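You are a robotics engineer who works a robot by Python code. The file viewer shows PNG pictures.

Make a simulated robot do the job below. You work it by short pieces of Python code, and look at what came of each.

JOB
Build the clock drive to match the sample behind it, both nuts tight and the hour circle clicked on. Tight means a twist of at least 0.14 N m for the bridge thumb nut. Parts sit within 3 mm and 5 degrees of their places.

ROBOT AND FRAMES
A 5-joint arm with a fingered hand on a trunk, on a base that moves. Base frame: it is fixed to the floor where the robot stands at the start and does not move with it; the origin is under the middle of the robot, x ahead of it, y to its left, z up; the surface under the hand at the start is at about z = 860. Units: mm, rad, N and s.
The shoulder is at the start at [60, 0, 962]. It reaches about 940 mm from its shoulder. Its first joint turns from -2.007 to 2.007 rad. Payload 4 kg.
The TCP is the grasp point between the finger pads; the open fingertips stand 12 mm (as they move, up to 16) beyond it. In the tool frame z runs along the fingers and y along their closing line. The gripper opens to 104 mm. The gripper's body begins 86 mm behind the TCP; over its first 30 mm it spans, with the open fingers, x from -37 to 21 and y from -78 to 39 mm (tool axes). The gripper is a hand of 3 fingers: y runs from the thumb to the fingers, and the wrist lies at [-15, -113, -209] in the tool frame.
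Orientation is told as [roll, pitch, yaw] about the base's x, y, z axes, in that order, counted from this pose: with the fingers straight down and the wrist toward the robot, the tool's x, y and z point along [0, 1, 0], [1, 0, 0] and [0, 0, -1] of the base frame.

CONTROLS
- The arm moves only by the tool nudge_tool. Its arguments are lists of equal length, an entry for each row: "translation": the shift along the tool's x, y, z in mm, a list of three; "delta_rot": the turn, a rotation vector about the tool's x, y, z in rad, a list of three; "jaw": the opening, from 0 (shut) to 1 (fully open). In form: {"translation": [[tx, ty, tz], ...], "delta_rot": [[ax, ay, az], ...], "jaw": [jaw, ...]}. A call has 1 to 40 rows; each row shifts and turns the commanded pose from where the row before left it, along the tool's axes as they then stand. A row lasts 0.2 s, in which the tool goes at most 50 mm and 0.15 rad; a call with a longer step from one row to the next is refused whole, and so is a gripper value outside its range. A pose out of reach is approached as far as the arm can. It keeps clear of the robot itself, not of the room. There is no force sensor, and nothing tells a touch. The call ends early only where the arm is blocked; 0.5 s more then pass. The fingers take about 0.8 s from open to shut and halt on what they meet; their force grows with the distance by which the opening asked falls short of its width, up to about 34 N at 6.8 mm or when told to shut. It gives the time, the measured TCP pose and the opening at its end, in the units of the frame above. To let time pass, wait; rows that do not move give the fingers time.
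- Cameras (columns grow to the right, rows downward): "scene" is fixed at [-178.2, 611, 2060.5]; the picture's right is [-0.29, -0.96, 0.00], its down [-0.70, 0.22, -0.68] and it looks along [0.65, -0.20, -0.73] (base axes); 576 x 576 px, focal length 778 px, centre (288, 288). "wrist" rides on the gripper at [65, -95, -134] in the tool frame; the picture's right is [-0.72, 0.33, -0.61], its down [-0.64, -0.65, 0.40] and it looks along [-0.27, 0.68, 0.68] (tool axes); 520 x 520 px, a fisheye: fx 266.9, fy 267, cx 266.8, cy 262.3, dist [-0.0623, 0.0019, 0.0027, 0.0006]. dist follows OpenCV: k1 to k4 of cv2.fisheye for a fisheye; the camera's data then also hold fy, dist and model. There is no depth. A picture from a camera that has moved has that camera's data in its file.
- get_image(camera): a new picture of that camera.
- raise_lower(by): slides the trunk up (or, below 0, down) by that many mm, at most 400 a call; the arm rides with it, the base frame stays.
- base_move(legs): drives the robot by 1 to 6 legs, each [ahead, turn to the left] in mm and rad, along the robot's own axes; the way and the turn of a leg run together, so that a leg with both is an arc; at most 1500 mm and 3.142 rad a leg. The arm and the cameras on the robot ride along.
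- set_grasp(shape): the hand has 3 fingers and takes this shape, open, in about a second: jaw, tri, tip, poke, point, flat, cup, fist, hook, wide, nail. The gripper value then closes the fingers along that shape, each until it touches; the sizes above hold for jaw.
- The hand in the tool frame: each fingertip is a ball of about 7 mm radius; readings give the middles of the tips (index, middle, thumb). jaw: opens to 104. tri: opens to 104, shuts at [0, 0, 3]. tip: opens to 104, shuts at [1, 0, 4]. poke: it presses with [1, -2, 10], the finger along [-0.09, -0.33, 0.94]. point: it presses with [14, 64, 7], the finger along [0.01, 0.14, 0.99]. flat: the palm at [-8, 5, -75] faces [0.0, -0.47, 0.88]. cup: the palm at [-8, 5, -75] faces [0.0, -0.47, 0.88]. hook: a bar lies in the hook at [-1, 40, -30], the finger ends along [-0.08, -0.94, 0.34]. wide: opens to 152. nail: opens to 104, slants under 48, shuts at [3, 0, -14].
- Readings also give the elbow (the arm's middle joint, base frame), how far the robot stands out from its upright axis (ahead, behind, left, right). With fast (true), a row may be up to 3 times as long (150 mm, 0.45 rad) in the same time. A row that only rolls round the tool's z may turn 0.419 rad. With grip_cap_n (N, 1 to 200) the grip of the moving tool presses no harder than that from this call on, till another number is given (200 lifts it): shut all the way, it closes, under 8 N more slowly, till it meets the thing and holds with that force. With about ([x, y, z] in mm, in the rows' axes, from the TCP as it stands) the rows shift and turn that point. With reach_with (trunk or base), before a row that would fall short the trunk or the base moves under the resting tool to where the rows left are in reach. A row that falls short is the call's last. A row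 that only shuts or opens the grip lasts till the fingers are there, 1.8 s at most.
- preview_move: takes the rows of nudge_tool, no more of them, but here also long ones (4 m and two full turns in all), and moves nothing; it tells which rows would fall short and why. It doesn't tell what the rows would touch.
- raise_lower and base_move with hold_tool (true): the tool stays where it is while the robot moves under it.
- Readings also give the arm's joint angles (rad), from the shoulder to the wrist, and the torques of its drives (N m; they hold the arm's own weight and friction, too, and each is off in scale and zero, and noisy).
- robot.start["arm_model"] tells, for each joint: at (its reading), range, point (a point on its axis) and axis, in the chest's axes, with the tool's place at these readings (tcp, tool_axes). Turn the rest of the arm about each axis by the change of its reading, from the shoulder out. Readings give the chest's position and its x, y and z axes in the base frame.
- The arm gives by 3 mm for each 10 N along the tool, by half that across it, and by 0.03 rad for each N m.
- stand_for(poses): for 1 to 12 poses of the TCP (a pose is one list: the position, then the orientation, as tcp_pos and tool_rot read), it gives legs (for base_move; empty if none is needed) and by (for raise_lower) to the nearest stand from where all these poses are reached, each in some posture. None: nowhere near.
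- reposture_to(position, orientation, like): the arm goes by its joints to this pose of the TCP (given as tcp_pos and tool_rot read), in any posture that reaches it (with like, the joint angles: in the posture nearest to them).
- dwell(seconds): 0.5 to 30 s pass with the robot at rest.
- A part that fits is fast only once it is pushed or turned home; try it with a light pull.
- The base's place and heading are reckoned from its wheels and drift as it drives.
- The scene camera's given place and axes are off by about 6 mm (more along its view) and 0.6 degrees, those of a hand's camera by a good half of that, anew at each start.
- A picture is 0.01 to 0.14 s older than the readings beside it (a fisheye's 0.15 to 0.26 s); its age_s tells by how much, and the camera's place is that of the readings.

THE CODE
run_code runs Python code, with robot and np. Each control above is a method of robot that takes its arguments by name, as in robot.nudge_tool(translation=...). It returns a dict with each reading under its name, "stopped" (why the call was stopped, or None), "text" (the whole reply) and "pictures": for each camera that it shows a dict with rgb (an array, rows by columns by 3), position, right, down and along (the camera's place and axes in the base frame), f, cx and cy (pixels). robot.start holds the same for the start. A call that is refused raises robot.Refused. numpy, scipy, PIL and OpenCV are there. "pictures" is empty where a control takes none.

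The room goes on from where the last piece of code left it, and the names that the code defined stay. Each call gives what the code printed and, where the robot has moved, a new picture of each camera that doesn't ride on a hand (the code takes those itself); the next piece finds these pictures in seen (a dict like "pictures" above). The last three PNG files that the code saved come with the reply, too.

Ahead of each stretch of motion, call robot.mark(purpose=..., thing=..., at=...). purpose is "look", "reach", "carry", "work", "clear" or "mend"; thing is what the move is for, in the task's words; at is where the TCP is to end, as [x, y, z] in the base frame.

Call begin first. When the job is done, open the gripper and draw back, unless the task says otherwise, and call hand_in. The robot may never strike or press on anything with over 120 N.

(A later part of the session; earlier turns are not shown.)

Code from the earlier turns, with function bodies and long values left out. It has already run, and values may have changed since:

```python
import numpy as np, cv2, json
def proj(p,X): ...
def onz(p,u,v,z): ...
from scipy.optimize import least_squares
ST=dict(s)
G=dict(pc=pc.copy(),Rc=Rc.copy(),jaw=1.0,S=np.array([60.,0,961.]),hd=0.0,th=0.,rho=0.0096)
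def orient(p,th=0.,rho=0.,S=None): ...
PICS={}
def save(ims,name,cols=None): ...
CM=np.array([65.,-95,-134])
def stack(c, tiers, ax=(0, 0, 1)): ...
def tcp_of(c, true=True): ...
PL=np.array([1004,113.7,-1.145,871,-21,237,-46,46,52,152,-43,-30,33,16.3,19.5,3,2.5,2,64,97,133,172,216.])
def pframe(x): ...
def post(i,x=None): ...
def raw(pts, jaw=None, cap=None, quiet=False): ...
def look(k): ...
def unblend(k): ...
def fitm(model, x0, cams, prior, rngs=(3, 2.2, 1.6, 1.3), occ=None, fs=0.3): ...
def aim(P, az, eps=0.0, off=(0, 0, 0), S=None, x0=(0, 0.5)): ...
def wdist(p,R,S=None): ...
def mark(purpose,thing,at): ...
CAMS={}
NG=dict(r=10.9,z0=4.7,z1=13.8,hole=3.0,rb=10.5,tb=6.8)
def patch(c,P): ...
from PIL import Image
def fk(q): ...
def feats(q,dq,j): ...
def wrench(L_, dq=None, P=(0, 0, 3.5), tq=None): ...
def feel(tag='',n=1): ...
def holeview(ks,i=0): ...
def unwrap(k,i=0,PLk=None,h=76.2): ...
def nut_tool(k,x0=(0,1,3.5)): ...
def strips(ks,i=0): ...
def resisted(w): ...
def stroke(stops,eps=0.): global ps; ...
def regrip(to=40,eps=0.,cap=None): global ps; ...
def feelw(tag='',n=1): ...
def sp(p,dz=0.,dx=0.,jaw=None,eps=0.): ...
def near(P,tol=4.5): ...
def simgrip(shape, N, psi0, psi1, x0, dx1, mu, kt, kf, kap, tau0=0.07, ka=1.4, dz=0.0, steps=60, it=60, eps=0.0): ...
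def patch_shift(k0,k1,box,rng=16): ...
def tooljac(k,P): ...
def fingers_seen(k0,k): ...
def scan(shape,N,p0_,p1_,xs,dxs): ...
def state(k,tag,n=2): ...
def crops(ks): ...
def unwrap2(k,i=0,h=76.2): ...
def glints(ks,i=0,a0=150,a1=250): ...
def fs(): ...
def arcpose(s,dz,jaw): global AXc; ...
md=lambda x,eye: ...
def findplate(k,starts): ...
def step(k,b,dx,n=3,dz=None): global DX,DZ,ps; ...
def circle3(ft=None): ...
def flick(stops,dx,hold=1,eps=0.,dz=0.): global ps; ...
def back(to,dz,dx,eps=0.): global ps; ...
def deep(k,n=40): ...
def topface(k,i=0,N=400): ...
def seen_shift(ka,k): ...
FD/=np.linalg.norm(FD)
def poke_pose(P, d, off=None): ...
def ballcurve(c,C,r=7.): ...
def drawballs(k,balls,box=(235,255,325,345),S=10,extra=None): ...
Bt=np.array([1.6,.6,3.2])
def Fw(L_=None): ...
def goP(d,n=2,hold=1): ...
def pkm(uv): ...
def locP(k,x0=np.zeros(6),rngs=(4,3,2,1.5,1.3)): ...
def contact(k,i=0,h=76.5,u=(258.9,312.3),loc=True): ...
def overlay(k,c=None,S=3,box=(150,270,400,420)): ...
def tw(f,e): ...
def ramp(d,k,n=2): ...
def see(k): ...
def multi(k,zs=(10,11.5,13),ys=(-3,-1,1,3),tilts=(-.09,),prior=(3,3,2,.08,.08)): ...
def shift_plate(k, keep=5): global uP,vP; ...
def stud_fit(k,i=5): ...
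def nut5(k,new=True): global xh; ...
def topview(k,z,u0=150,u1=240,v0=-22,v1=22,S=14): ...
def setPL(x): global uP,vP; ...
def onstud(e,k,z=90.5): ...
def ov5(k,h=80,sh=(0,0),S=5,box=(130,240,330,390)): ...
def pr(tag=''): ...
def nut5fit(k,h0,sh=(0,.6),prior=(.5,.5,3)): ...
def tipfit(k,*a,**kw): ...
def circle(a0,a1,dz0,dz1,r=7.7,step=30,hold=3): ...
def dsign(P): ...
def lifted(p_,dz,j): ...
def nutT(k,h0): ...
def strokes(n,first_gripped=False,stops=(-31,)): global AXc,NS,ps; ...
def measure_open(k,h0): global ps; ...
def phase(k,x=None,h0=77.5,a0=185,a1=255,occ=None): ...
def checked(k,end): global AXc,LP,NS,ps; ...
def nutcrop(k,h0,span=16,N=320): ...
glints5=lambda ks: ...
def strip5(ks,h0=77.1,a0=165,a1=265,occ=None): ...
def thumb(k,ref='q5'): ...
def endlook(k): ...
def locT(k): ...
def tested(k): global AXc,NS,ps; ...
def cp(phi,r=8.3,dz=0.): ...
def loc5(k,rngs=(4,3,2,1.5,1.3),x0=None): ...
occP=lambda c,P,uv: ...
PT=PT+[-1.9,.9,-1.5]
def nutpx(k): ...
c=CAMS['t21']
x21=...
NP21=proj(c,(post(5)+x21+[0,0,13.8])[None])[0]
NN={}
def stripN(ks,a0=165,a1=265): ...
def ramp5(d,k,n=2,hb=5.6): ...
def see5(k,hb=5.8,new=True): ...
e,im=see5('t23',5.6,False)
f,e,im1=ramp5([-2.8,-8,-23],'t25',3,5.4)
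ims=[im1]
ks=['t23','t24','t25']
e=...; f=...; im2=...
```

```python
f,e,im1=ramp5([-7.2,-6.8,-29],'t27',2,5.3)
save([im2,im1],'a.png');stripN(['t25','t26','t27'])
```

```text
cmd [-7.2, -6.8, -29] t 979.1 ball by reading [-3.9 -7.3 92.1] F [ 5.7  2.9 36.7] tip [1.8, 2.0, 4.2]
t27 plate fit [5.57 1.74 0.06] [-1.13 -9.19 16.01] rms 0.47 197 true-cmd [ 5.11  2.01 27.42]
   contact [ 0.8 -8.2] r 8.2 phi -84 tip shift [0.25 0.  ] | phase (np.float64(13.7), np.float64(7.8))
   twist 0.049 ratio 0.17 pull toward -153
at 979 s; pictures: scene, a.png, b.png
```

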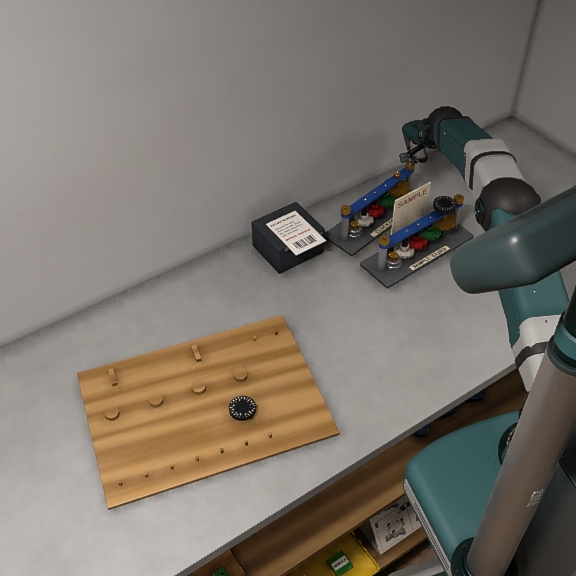

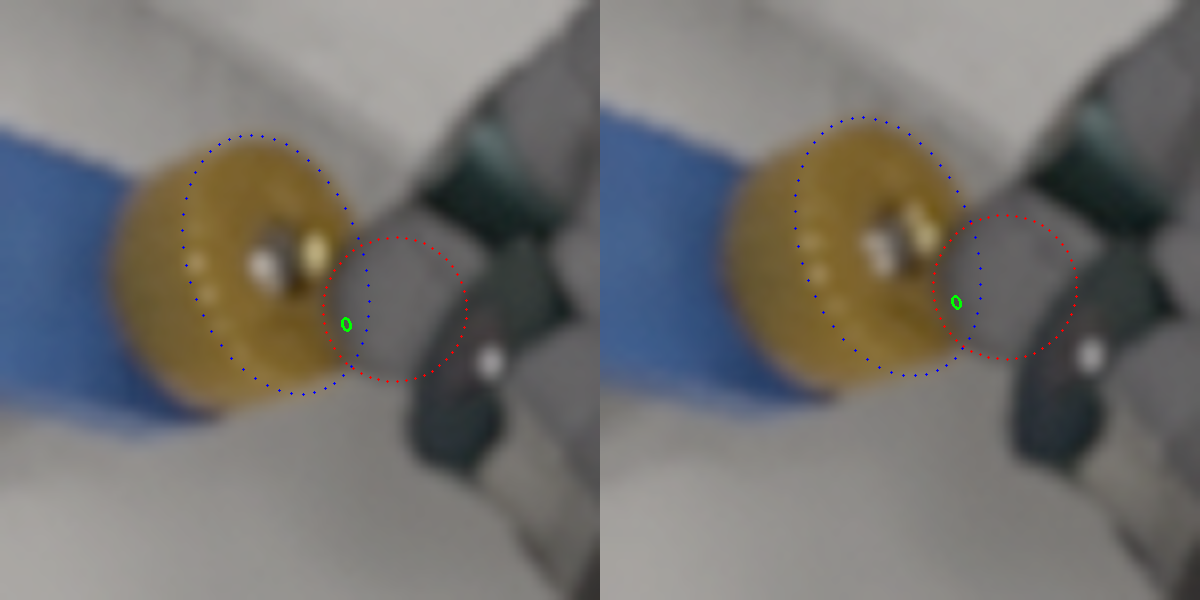

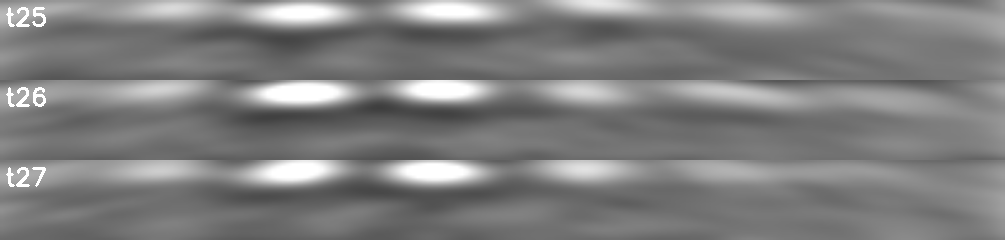

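```python
ims=[];ks=['t27']
for k,d in (('t28',[-9.7,-5.2,-30]),('t29',[-12,-4.2,-31.5])):
    f,e,im_=ramp5(d,k,2,5.3);ims.append(im_);ks.append(k)
    if not(6<np.hypot(*e[:2])<9.2 and e[0]>-2 and np.hypot(*f[:2])/f[2]<.45): break
save(ims,'a.png');stripN(ks)
```

```text
cmd [-9.7, -5.2, -30] t 980.4 ball by reading [-5.8 -7.2 93.2] F [ 9.9 -0.6 38.2] tip [2.5, 2.9, 3.5]
t28 plate fit [ 5.98  1.48 -0.58] [ -2.81 -14.2   14.35] rms 0.49 204 true-cmd [ 5.16  1.53 29.06]
   contact [ 1.2 -7.3] r 7.4 phi -81 tip shift [ 1.  -1.5] | phase (np.float64(10.5), np.float64(7.6))
   twist 0.072 ratio 0.26 pull toward 177
cmd [-12, -4.2, -31.5] t 981.3 ball by reading [-5.7 -7.6 93. ] F [16.  -3.5 38.5] tip [2.5, 2.9, 3.5]
t29 plate fit [6.42 0.72 0.57] [ -2.29 -12.25  15.56] rms 0.47 200 true-cmd [ 7.72  0.02 30.02]
   contact [-2.2 -7. ] r 7.3 phi -107 tip shift [-0.5   1.25] | phase (np.float64(9.6), np.float64(3.9))
   twist 0.119 ratio 0.43 pull toward 168
at 981 s; pictures: scene, a.png, b.png
```

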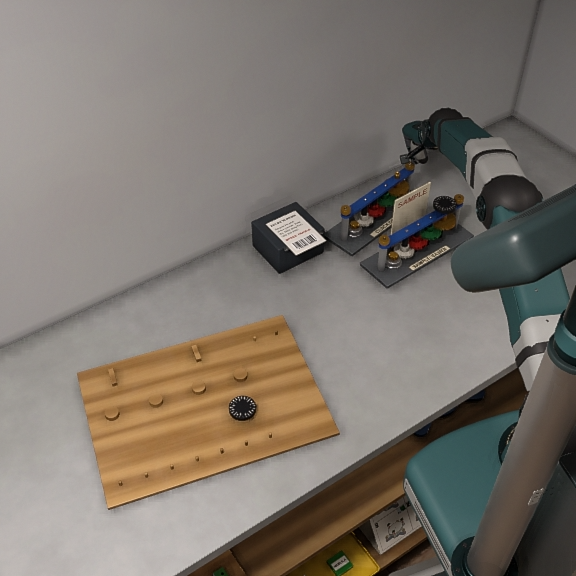

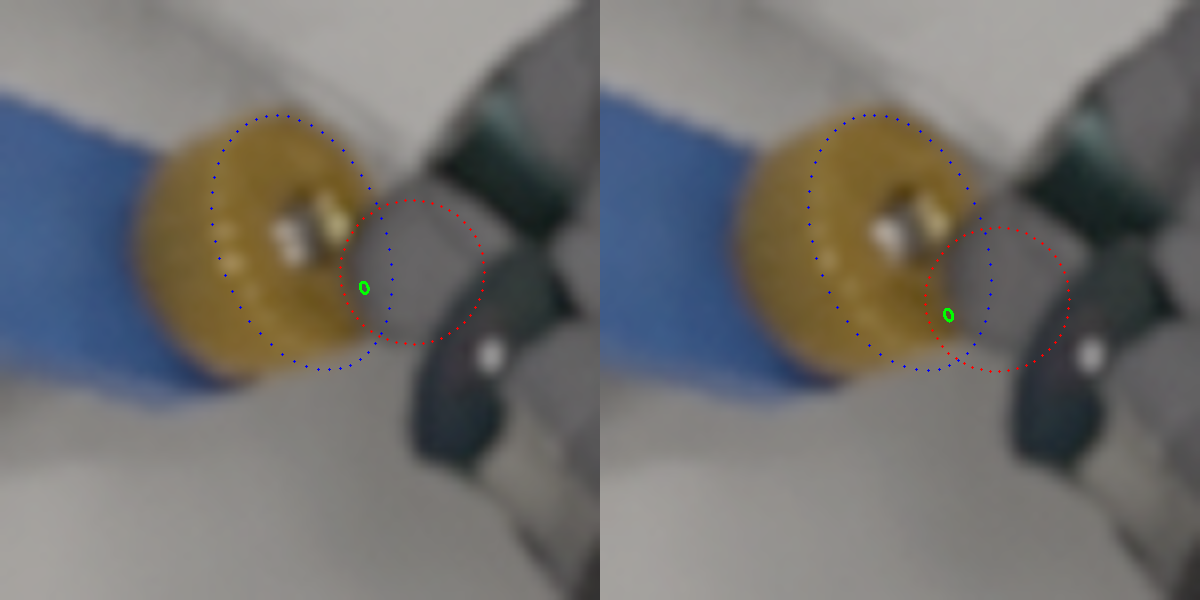

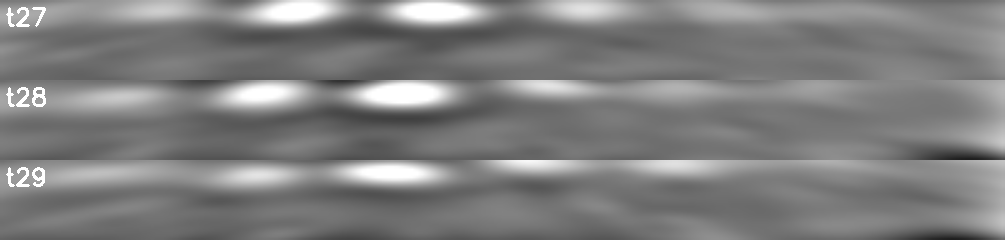

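```python
def nutpx(k):
    s,sc=patch_shift('t21',k,(223,303,246,334),22);return NP21+s
def tipedge(k,p):
    f=PICS[k]['f32'].astype(np.float32);ch=cv2.GaussianBlur((f[...,0]-f[...,2])/(f.sum(2)+10),(0,0),.5);g=cv2.GaussianBlur(f.sum(2),(0,0),.5);p=np.array(p,float)
    for it in range(3):
        E=[]
        for a in np.radians(np.linspace(95,215,25)):
            t=np.linspace(5.,13,33);U=(p[0]+t*np.cos(a))[None].astype(np.float32);V=(p[1]+t*np.sin(a))[None].astype(np.float32)
            q=cv2.remap(ch,U,V,cv2.INTER_LINEAR)[0];b=cv2.remap(g,U,V,cv2.INTER_LINEAR)[0]
            if q[-4:].mean()>.2 and q[:3].mean()<.12: j=np.argmax(q>(q[-4:].mean()+q[:3].mean())/2)
            elif abs(q[-4:].mean())<.08 and b[-4:].mean()>1.25*b[:4].mean(): j=np.argmax(b>(b[-4:].mean()+b[:4].mean())/2)
            else: continue
            E.append([U[0,j],V[0,j]])
        E=np.array(E);p0=p.copy();p=least_squares(lambda x:np.r_[np.hypot(*(E-x).T)-9.,(x-p0)*.15],p,loss='soft_l1',f_scale=.4).x
    return p
def see5(k,hb=5.8,new=True):
    if new: look(k);unblend(k);loc5(k)
    c=CAMS[k];u=nutpx(k);N=np.array(onz(c,u[0],u[1],PL[3]+90.7)).ravel();NN[k]=N
    t=tipedge(k,(261,309.5));B=np.array(onz(c,t[0],t[1],N[2]+hb)).ravel();e=B-N
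    print('  ',k,'contact',e[:2].round(1),'r %.1f phi %.0f'%(np.hypot(*e[:2]),np.degrees(np.arctan2(e[1],e[0]))),'tip px',t.round(1),'| phase',phase(k,N-post(5)-[0,0,13.1],a0=170,a1=250))
    x0,y0=210,270;S=8;im=cv2.resize((255*(PICS[k]['rgb'][y0:y0+75,x0:x0+75]/255.)**.6).astype(np.uint8),None,fx=S,fy=S,interpolation=cv2.INTER_CUBIC)
    a=np.linspace(0,2*np.pi,50);D=lambda q,col:[cv2.circle(im,(int((u_-x0+.5)*S),int((v_-y0+.5)*S)),1,col,-1) for u_,v_ in q]
    D(np.c_[t[0]+9*np.cos(a),t[1]+9*np.sin(a)],(255,0,0));D(proj(c,N+10.8*np.c_[np.cos(a),np.sin(a),0*a]),(0,0,255));D(proj(c,np.r_[B[:2],N[2]]+.5*np.c_[np.cos(a),np.sin(a),0*a]),(0,255,0))
    return e,im
ks=['t21','t22','t23','t24','t25','t26','t27','t28','t29'];R_=[see5(k,5.8,False) for k in ks]
save([R_[i][1] for i in (6,7,8)],'a.png');stripN(ks)
```

```text
t21 contact [ 9.1 -6.2] r 11.0 phi -34 tip px [259.8 310.8] | phase (np.float64(1.6), np.float64(5.3))
   t22 contact [ 5.7 -4.7] r 7.4 phi -40 tip px [259.9 311.7] | phase (np.float64(1.0), np.float64(4.8))
   t23 contact [ 4.  -3.5] r 5.3 phi -41 tip px [259.  311.7] | phase (np.float64(1.5), np.float64(5.9))
   t24 contact [ 3.6 -5.1] r 6.2 phi -54 tip px [258.9 312.9] | phase (np.float64(13.6), np.float64(4.7))
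   t25 contact [ 0.7 -8.6] r 8.6 phi -85 tip px [258.7 314.6] | phase (np.float64(0.3), np.float64(5.0))
   t26 contact [ 0.1 -8.7] r 8.7 phi -89 tip px [259.4 313.8] | phase (np.float64(14.5), np.float64(7.9))
   t27 contact [ 0.2 -8.4] r 8.4 phi -89 tip px [260.9 311.4] | phase (np.float64(12.6), np.float64(8.3))
   t28 contact [ 0.1 -8.3] r 8.3 phi -89 tip px [261.9 309.8] | phase (np.float64(13.3), np.float64(8.2))
   t29 contact [-1.  -8.3] r 8.4 phi -97 tip px [261.4 310.5] | phase (np.float64(13.5), np.float64(5.4))
at 981 s; pictures: a.png, b.png
```

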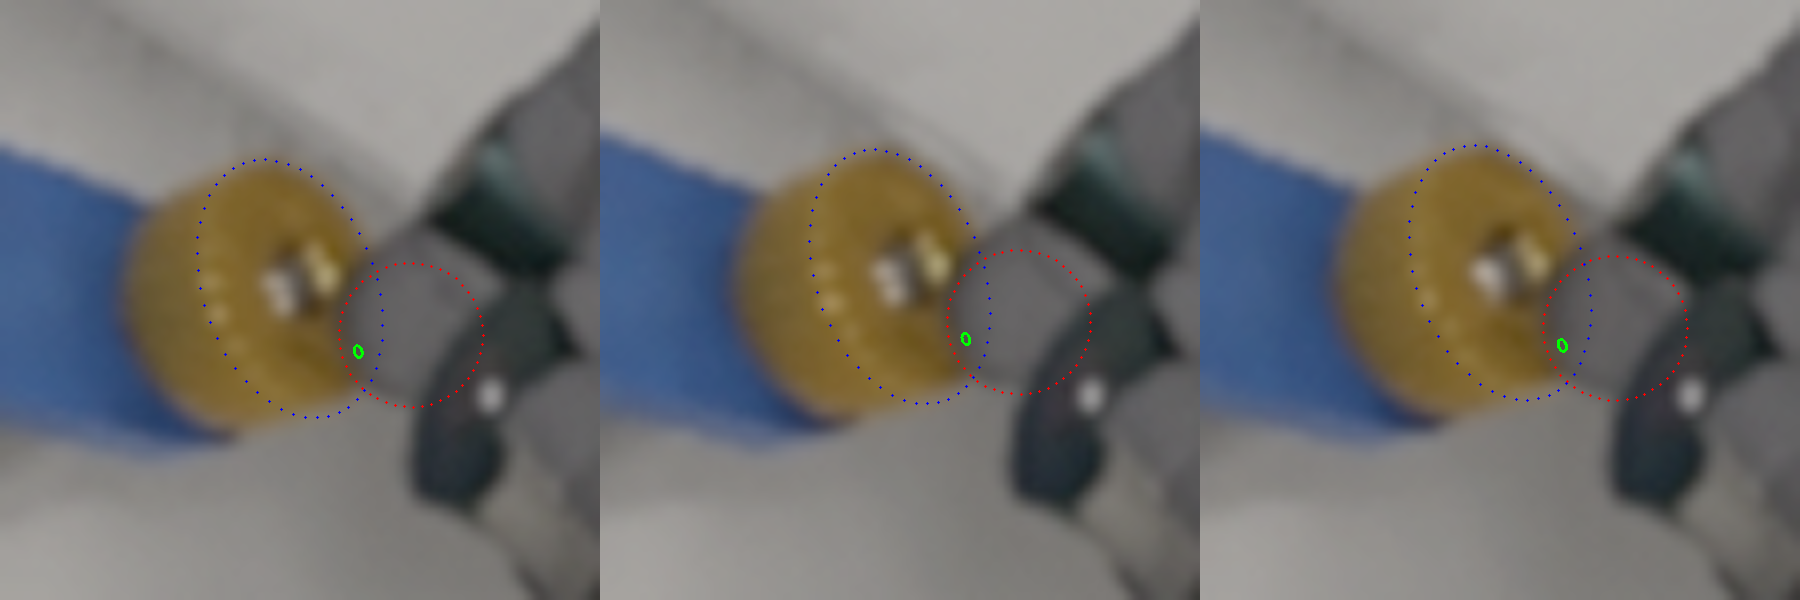

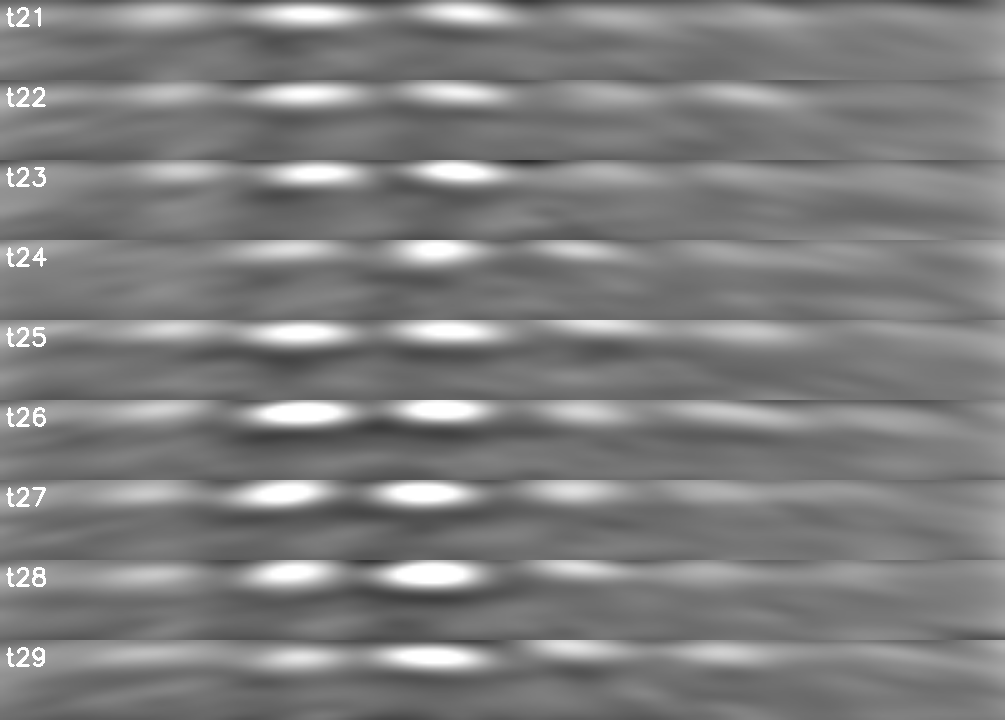

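```python
def ramp5(d,k,n=2,hb=5.8):
    a=G['pc'].copy();b=PT+np.array(d,float);raw([a+(b-a)*(i+1)/n for i in range(n)]+[b]*2,quiet=True);f=pr('cmd %s'%(d,))
    e,im=see5(k,hb);print('   twist %.3f ratio %.2f pull toward %.0f'%(tw(f,e),np.hypot(*f[:2])/f[2],np.degrees(np.arctan2(-f[1],-f[0]))));return f,e,im
ims=[];ks=['t28','t29']
for k,d in (('t30',[-13.7,-4.0,-32]),('t31',[-15.4,-3.8,-32.5])):
    f,e,im_=ramp5(d,k,1);ims.append(im_);ks.append(k)
    if not(6<np.hypot(*e[:2])<9.3 and e[0]>-3 and np.hypot(*f[:2])/f[2]<.58 and ST['fingertips'][0][1]<7): break
save(ims,'a.png');stripN(ks)
```

```text
cmd [-13.7, -4.0, -32] t 982.4 ball by reading [-7.3 -8.  93. ] F [15.2 -4.1 40.2] tip [0.4, 4.0, 3.7]
t30 plate fit [ 8.91  1.47 -1.07] [ -1.06 -16.39  14.22] rms 0.42 168 true-cmd [10.82 -4.91 31.33]
   t30 contact [-1.2 -8.6] r 8.7 phi -98 tip px [261.3 310. ] | phase (np.float64(9.8), np.float64(9.5))
   twist 0.136 ratio 0.39 pull toward 165
cmd [-15.4, -3.8, -32.5] t 983.6 ball by reading [-18.   -2.   66.4] F [-13.3   4.9   5.4] tip [4.7, -13.2, -3.0]
t31 plate fit [ 2.23 -0.37 -1.6 ] [-0.4   5.46 -7.89] rms 0.44 202 true-cmd [-3.05  4.37  4.34]
   t31 contact [4.7 6. ] r 7.6 phi 52 tip px [253.3 321.3] | phase (np.float64(10.3), np.float64(0.1))
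   twist 0.102 ratio 2.63 pull toward -20
at 984 s; pictures: scene, a.png, b.png
```

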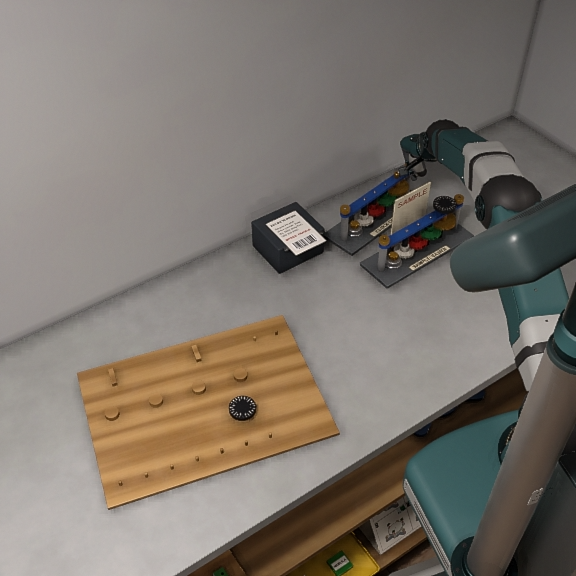

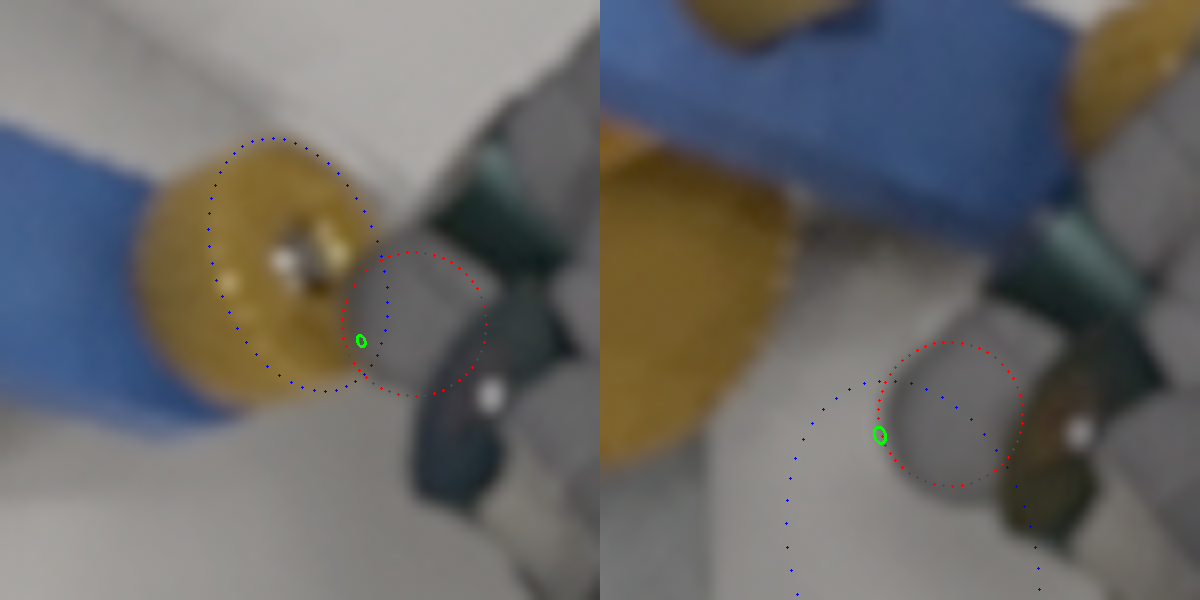

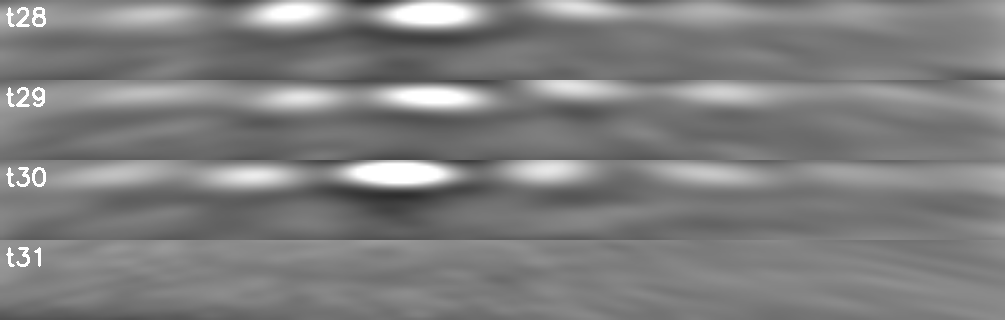

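```python
Image.fromarray(cv2.resize((255*(PICS['t31']['rgb']/255.)**.6).astype(np.uint8),(1040,1040),interpolation=cv2.INTER_CUBIC)).save('b.png')
s=seen['scene']['rgb'];Image.fromarray(cv2.resize(s[100:300,310:510],(1000,1000),interpolation=cv2.INTER_CUBIC)).save('a.png')
print(ST['text']);print(G['pc'],np.array(ST['tcp_pos']))
```

```text
time_s: 983.6
tcp_pos: [1078.1, -87.2, 943.6]
tool_rot: [-0.17, -0.102, 0.016]
gripper_width: 0.0
shape: poke
fingertips: [[4.7, -13.2, -3.0], [-8.9, -2.5, -46.6], [5.8, -5.4, -40.8]]
joint angles: [0.229, 1.108, 0.0, 0.897, 0.0, 0.372, -0.246]
joint torques: [2.99, -25.65, -0.37, -8.66, -0.1, -2.95, 0.01]
elbow: [611.8, -9.0, 1256.9]
joints allow a turn about the tool's z of: [0.0, 0.0]
trunk travel left (down, up): [-649.0, 341.0]
robot x, y, heading: [236.3, 48.7, 0.05]
stands out: [872.0, 286.0, 326.0, 326.0]
chest position: [235.2, 47.2, 1135.8]
chest axes: [[0.9989, 0.0477, 0.0021], [-0.0477, 0.9989, -0.0007], [-0.0021, 0.0006, 1.0]]
[1079.23  -79.26  937.82] [1073.34  -74.33  943.6 ]
at 984 s; pictures: b.png, a.png
```

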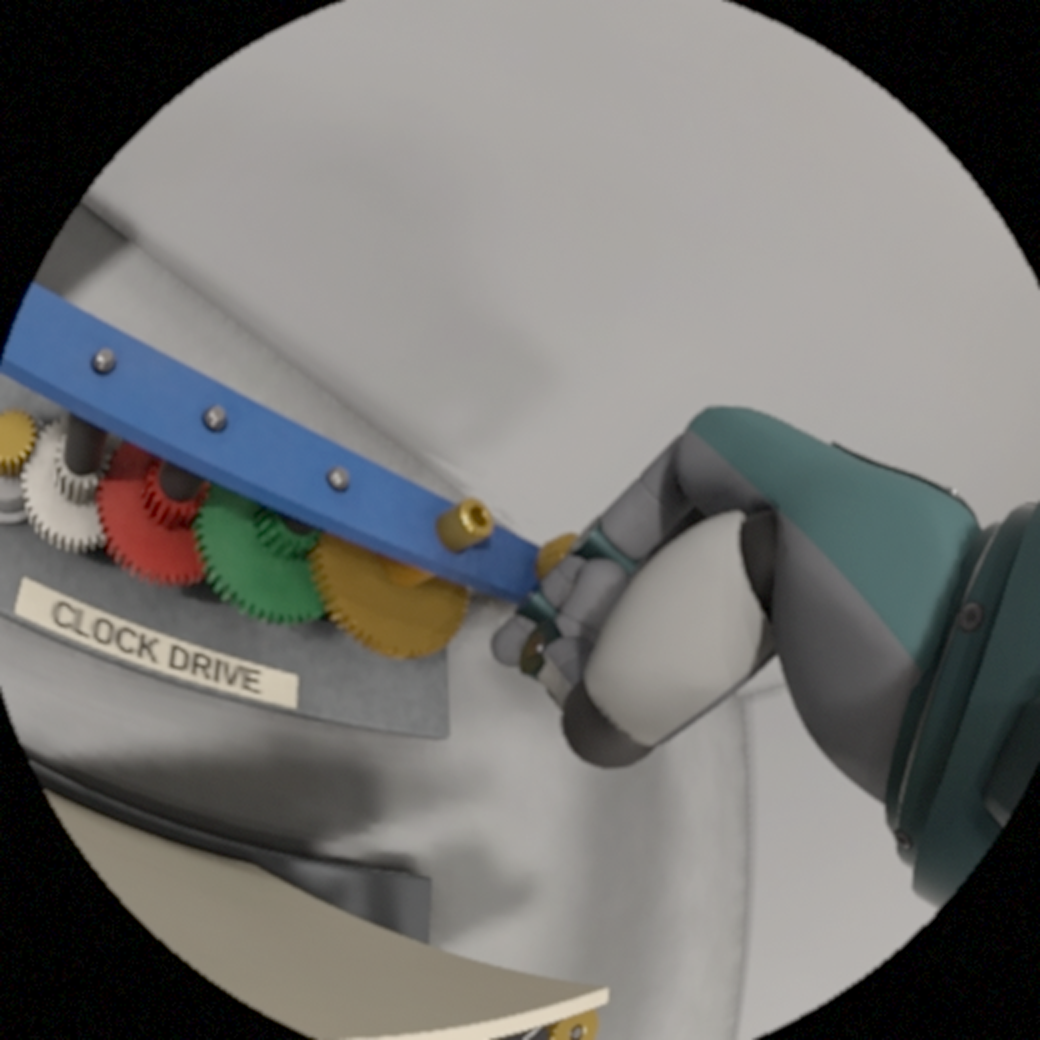

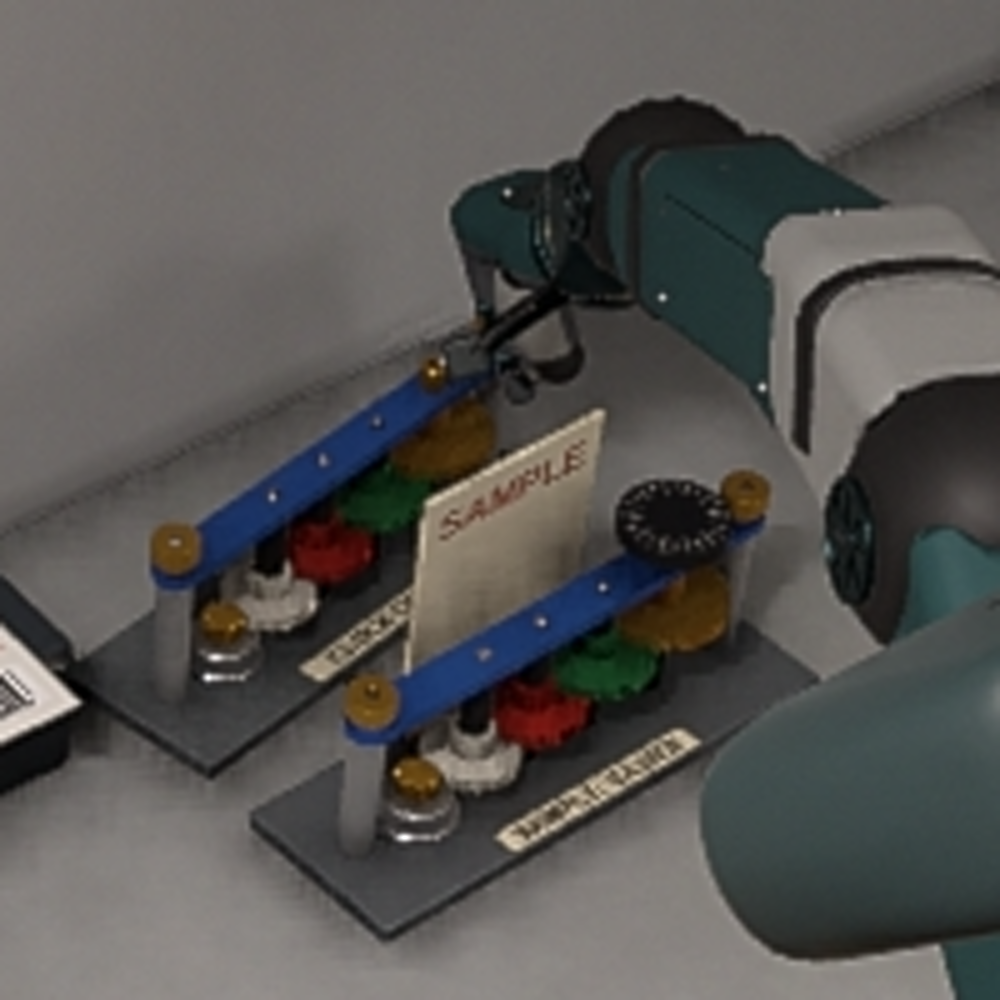

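```python
p0=G['pc'].copy();mark('mend','second bridge thumb nut',p0+[-11,-6,50])
raw([p0+d for d in ([-3,-1.5,2],[-8,-4,6],[-12,-7,12],[-13,-8,20])]+[p0+[-13,-8,20]],quiet=True);f=pr('eased')
if np.linalg.norm(f)<4:
    raw([p0+d for d in ([-13,-8,27],[-13,-8,38],[-12,-7,47],[-11,-6,51])]+[p0+[-11,-6,51]]*3,quiet=True);f=pr('up')
look('t32');unblend('t32');loc5('t32',rngs=(5,4,3,2,1.5,1.3));x=nut5fit('t32',76.8,(-.5,1.2))
Image.fromarray(ov5('t32',x[2],x[:2],box=(60,190,330,400),S=4)).save('a.png')
NN['t32']=post(5)+x+[0,0,13.8];NN['t20']=post(5)+nut5fit('t20',76.8,(-.5,1.2))+[0,0,13.8]
print(phase('t32',x+[0,0,.5],a0=170,a1=250));stripN(['t20','t21','t29','t30','t32'])
```

```text
eased t 985.1 ball by reading [-28.4 -14.   82.2] F [ 0.4 -0.2 -0.2] tip [2.2, 0.4, 3.2]
up t 986.5 ball by reading [-26.3 -11.6 113.2] F [-0.3  0.1  0.3] tip [2.2, 0.4, 3.2]
t32 plate fit [0.5  2.52 1.06] [-22.54 -12.96  10.16] rms 0.46 232 true-cmd [-3.12  1.66  2.23]
t32 nut [-0.76  1.97 77.04] [0.16 0.19 0.24] rms 0.40 121
t20 nut [-0.13  1.26 77.06] [0.22 0.23 0.37] rms 0.43 120
(np.float64(5.7), np.float64(4.3))
at 987 s; pictures: scene, a.png, b.png
```

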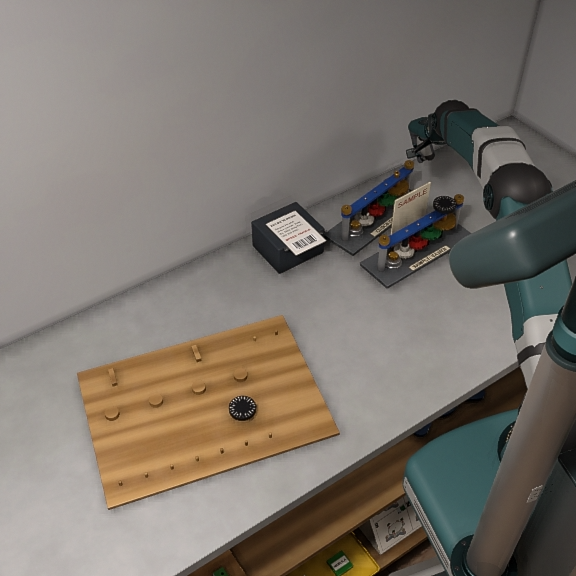

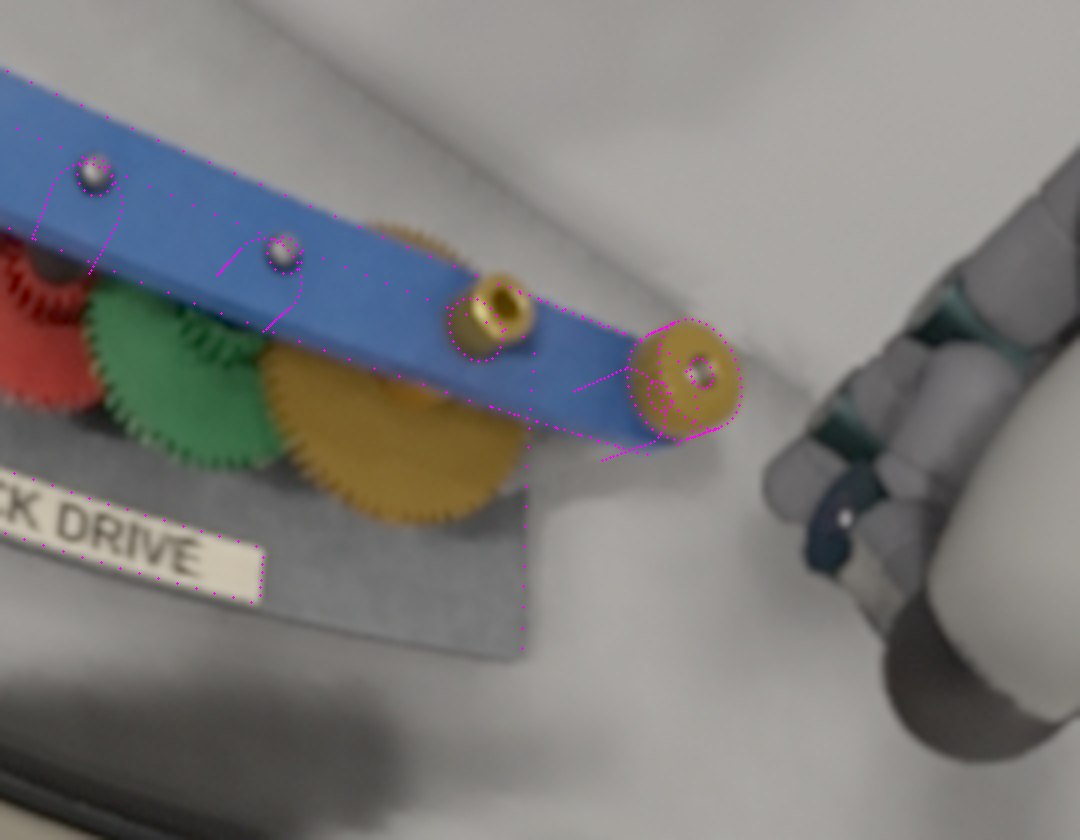

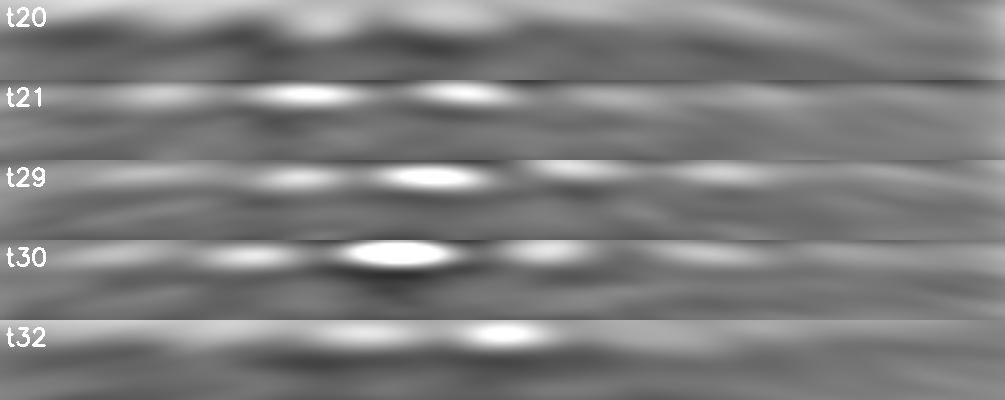

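```python
P=post(5).copy();PL[2]+=.020;o0,uP,vP=pframe(PL);PL[:2]+=(P-post(5))[:2]+[4.3,-1.2];print(post(0),post(5),np.degrees(PL[2]))
loc5('t32');x=nut5fit('t32',76.9,(-.5,1.5));tp,tR=tcp_of(CAMS['t32']);N5=post(5)+[x[0],x[1],x[2]+13.8]
rel=tp+tR@np.array([1.5,1.2,3.5])-N5;print('ball from nut top',rel)
AZ0=np.arctan2(*(post(5)[:2]-G['S'][:2])[::-1])-.019
def kpose(B,psi,eps=.09):
    p,th,rho,R=aim(np.array(B,float),AZ0+np.radians(psi),eps,Bt,x0=(.1,-np.radians(psi)*1.25));return np.array([*p,th,rho])
# earlier: aiming at (6.7,-4.7,6.2) like this, then (-1.9,+0.9) more, gave a contact at (5.7,-4.7)
B0=G['pc']+G['Rc']@Bt+(np.array([6.2,-3.0,6.2])-rel)+[-.9,.9,-1.5];PSI=20
b=kpose(B0,PSI);a=np.array([*G['pc'],G['th'],G['rho']]);print(b-a,wdist(b[:3],orient(b[:3],b[3],b[4])),orient(b[:3],b[3],b[4])@FD,dsign(b[:3]+orient(b[:3],b[3],b[4])@CM-[0,0,8]))
mark('work','second bridge thumb nut',b[:3])
dz=np.array([0,0,1.,0,0])
raw([list(x_) for x_ in (a+(b-a)*[.2,.2,0,.2,.2],a+(b-a)*[.55,.55,.12,.6,.6],a+(b-a)*[.85,.85,.35,.9,.9],a+(b-a)*[.98,.98,.6,1,1],a+(b-a)*[1,1,.8,1,1],b+dz*1.2,b,b-dz*2,b-dz*3,b-dz*3,b-dz*3,b-dz*3)],quiet=True);pr('touch')
def nutfit2(k,u=None,hs=(75.5,77,78.5)):
    c=CAMS[k];res=[]
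    for h in hs:
        for sh in ([-.5,1.2],[1.,0],[-2,2.4]):
            x,sd,rms,n=fitm(lambda x,eye:stack(post(5)+x,[(NG['r'],NG['z0'],NG['z1'],'tbs',NG['hole'])]),[*sh,h],[c],[1.5,1.5,1.5],occ=occP,rngs=(2.5,1.8,1.3));res.append((rms/n,x,rms,n))
    _,x,rms,n=min(res,key=lambda r:r[0]);return proj(c,(post(5)+x+[0,0,13.8])[None])[0]
nutpx=nutfit2
e,im=see5('k0',6.0);save([im],'a.png');NN['t32']=N5;stripN(['t32','k0'])
```

```text
[992.34 116.6  873.81] [1096.59  -72.47  873.81] -61.129029083019745
t32 plate fit [5.17 0.69 1.1 ] [ -2.16 -12.4   10.24] rms 0.45 233 true-cmd [ 1.53 -0.15  2.17]
t32 nut [-0.78  1.92 77.1 ] [0.17 0.19 0.24] rms 0.40 121
ball from nut top [-24.53 -14.01  22.69]
[ 29.94  12.2  -17.89   0.03  -0.17] 677.282389810042 [-0.19 -0.39 -0.9 ] [62.39]
touch t 989.2 ball by reading [-0.3  1.8 96.6] F [0.7 1.  5.9] tip [2.2, 0.4, 3.2]
k0 plate fit [ 6.19 -0.18 -0.68] [ -0.8  -14.93  13.34] rms 0.45 210 true-cmd [2.59 0.04 6.07]
   k0 contact [ 8.1 -3.1] r 8.7 phi -21 tip px [259.4 311.4] | phase (np.float64(5.3), np.float64(8.9))
at 989 s; pictures: scene, a.png, b.png
```

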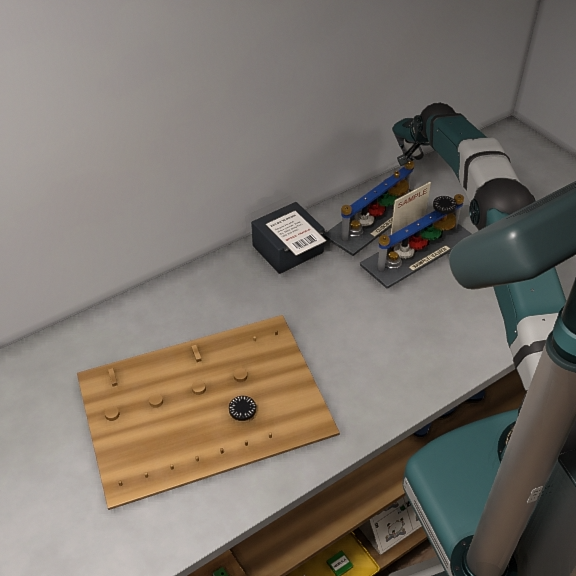

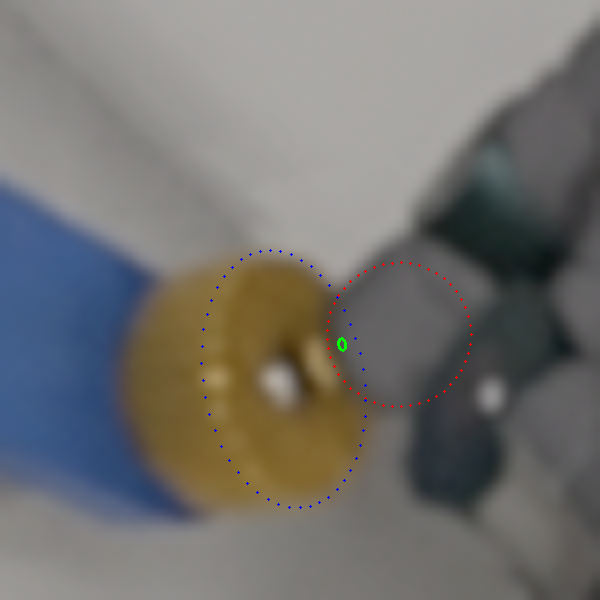

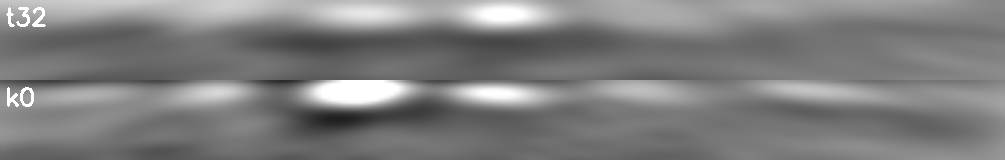

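```python
KOFF=np.zeros(3)
def kstep(psi,off,k,n=2,hb=5.2):
    global PSI,KOFF
    off=np.array(off,float);rows=[kpose(B0+KOFF+(off-KOFF)*(i+1)/n,PSI+(psi-PSI)*(i+1)/n) for i in range(n)]
    raw([list(r) for r in rows+[rows[-1]]*2],quiet=True);PSI=psi;KOFF=off;f=pr('psi %g off %s'%(psi,off));m=Fw()[1]
    e,im=see5(k,hb);print('   r x F %.3f  spin M %.3f ratio %.2f pull toward %.0f'%(tw(f,e),m,np.hypot(*f[:2])/f[2],np.degrees(np.arctan2(-f[1],-f[0]))));return f,e,im
KOFF=np.array([0,0,-3.])
f,e,im1=kstep(20,[-.8,-.8,-16],'k1',3,5.4);ims=[im,im1];ks=['k0','k1']
if 5<np.hypot(*e[:2])<8.8 and np.hypot(*f[:2])<7:
    f,e,im2=kstep(20,[-1.2,-2.2,-29],'k2',3,5.0);ims.append(im2);ks.append('k2')
save(ims,'a.png');stripN(ks)
```

```text
psi 20 off [ -0.8  -0.8 -16. ] t 990.6 ball by reading [ 0.7  2.4 95.8] F [ 1.9  0.7 24.5] tip [1.4, 0.2, 3.3]
k1 plate fit [ 7.23 -0.36 -1.98] [ -1.04 -12.7   15.44] rms 0.44 206 true-cmd [ 4.3   0.93 17.85]
   k1 contact [ 7.1 -2.9] r 7.7 phi -22 tip px [258.8 312.6] | phase (np.float64(6.4), np.float64(7.7))
   r x F 0.011  spin M -0.051 ratio 0.08 pull toward -159
psi 20 off [ -1.2  -2.2 -29. ] t 991.9 ball by reading [ 2.   1.7 97.9] F [ 3.1 -0.4 39.4] tip [1.7, -2.1, 1.4]
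k2 plate fit [ 5.91 -0.41  0.37] [ -2.4  -15.72  15.59] rms 0.47 210 true-cmd [ 5.28  2.17 30.34]
   k2 contact [ 6.9 -3.1] r 7.5 phi -24 tip px [258.4 313.4] | phase (np.float64(6.7), np.float64(9.5))
   r x F 0.007  spin M -0.102 ratio 0.08 pull toward 172
at 992 s; pictures: scene, a.png, b.png
```

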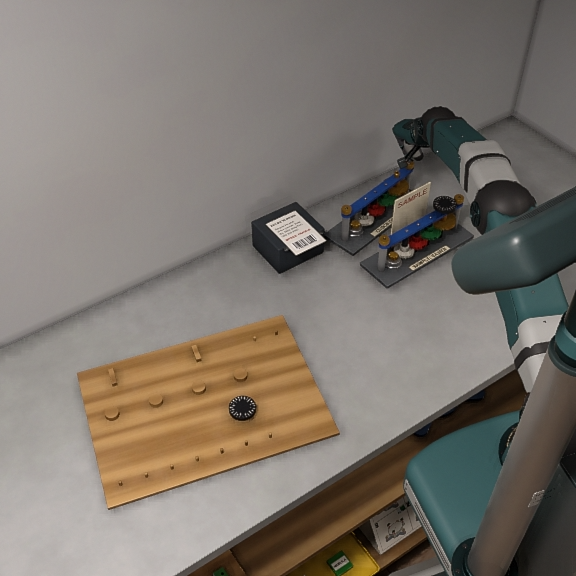

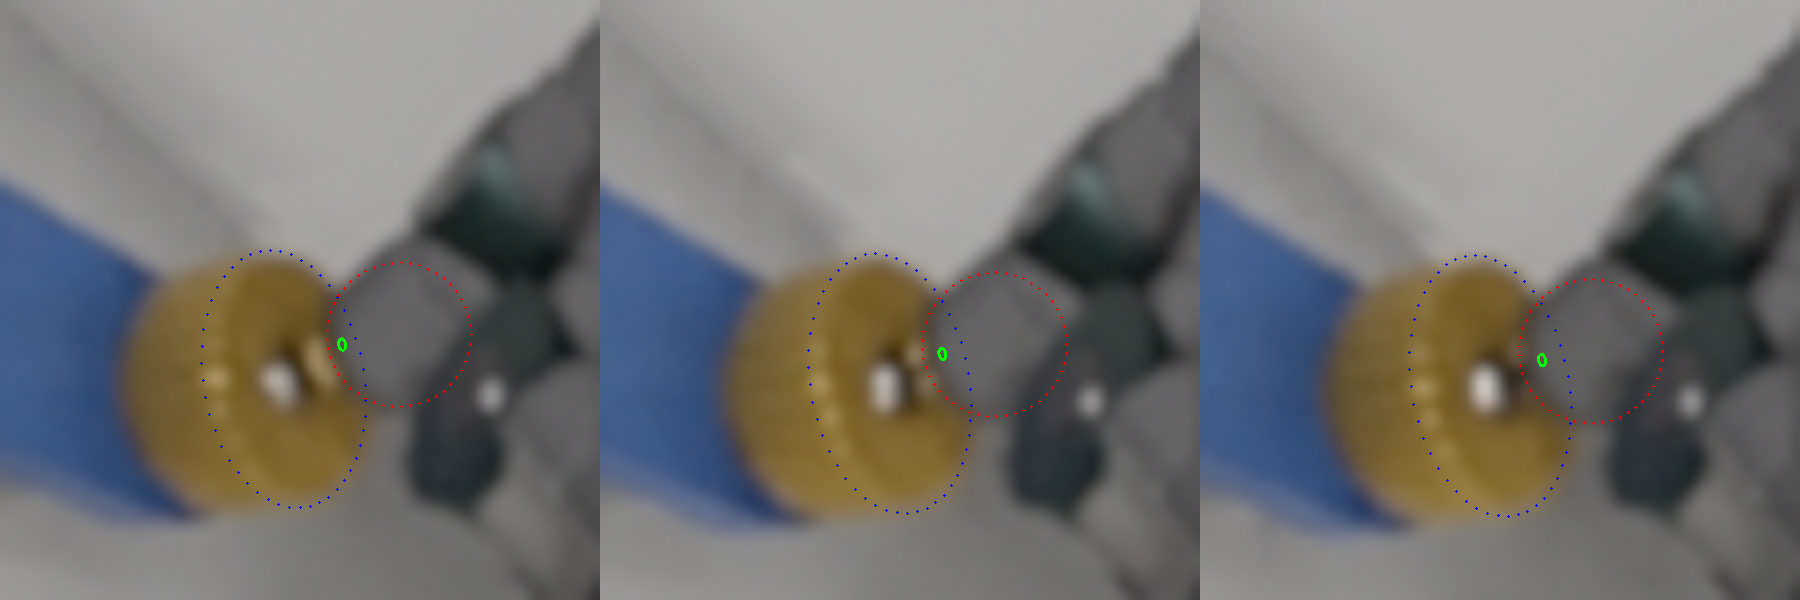

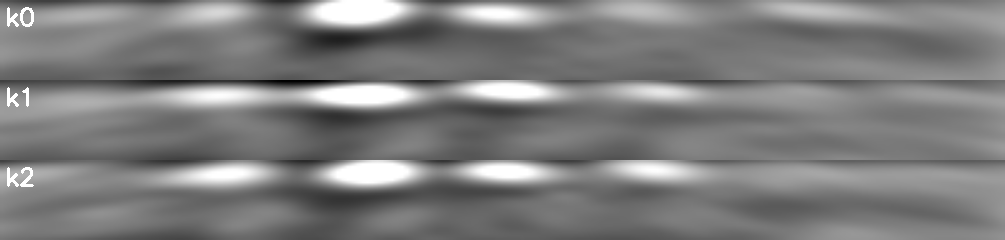

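```python
f,e,im1=kstep(14,[-1.8,-7.2,-31],'k3',3,5.0)
save([im2,im1],'a.png');stripN(['k1','k2','k3'])
```

```text
psi 14 off [ -1.8  -7.2 -31. ] t 993.4 ball by reading [ 0.9  0.8 96.4] F [ 2.4 10.5 41.6] tip [1.7, -2.1, 1.4]
k3 plate fit [5.91 0.69 0.64] [ -1.58 -12.86  10.1 ] rms 0.46 197 true-cmd [ 5.72  6.45 32.59]
   k3 contact [ 5.9 -3. ] r 6.6 phi -27 tip px [257.7 314.1] | phase (np.float64(5.2), np.float64(4.9))
   r x F 0.069  spin M -0.104 ratio 0.26 pull toward -103
at 993 s; pictures: scene, a.png, b.png
```

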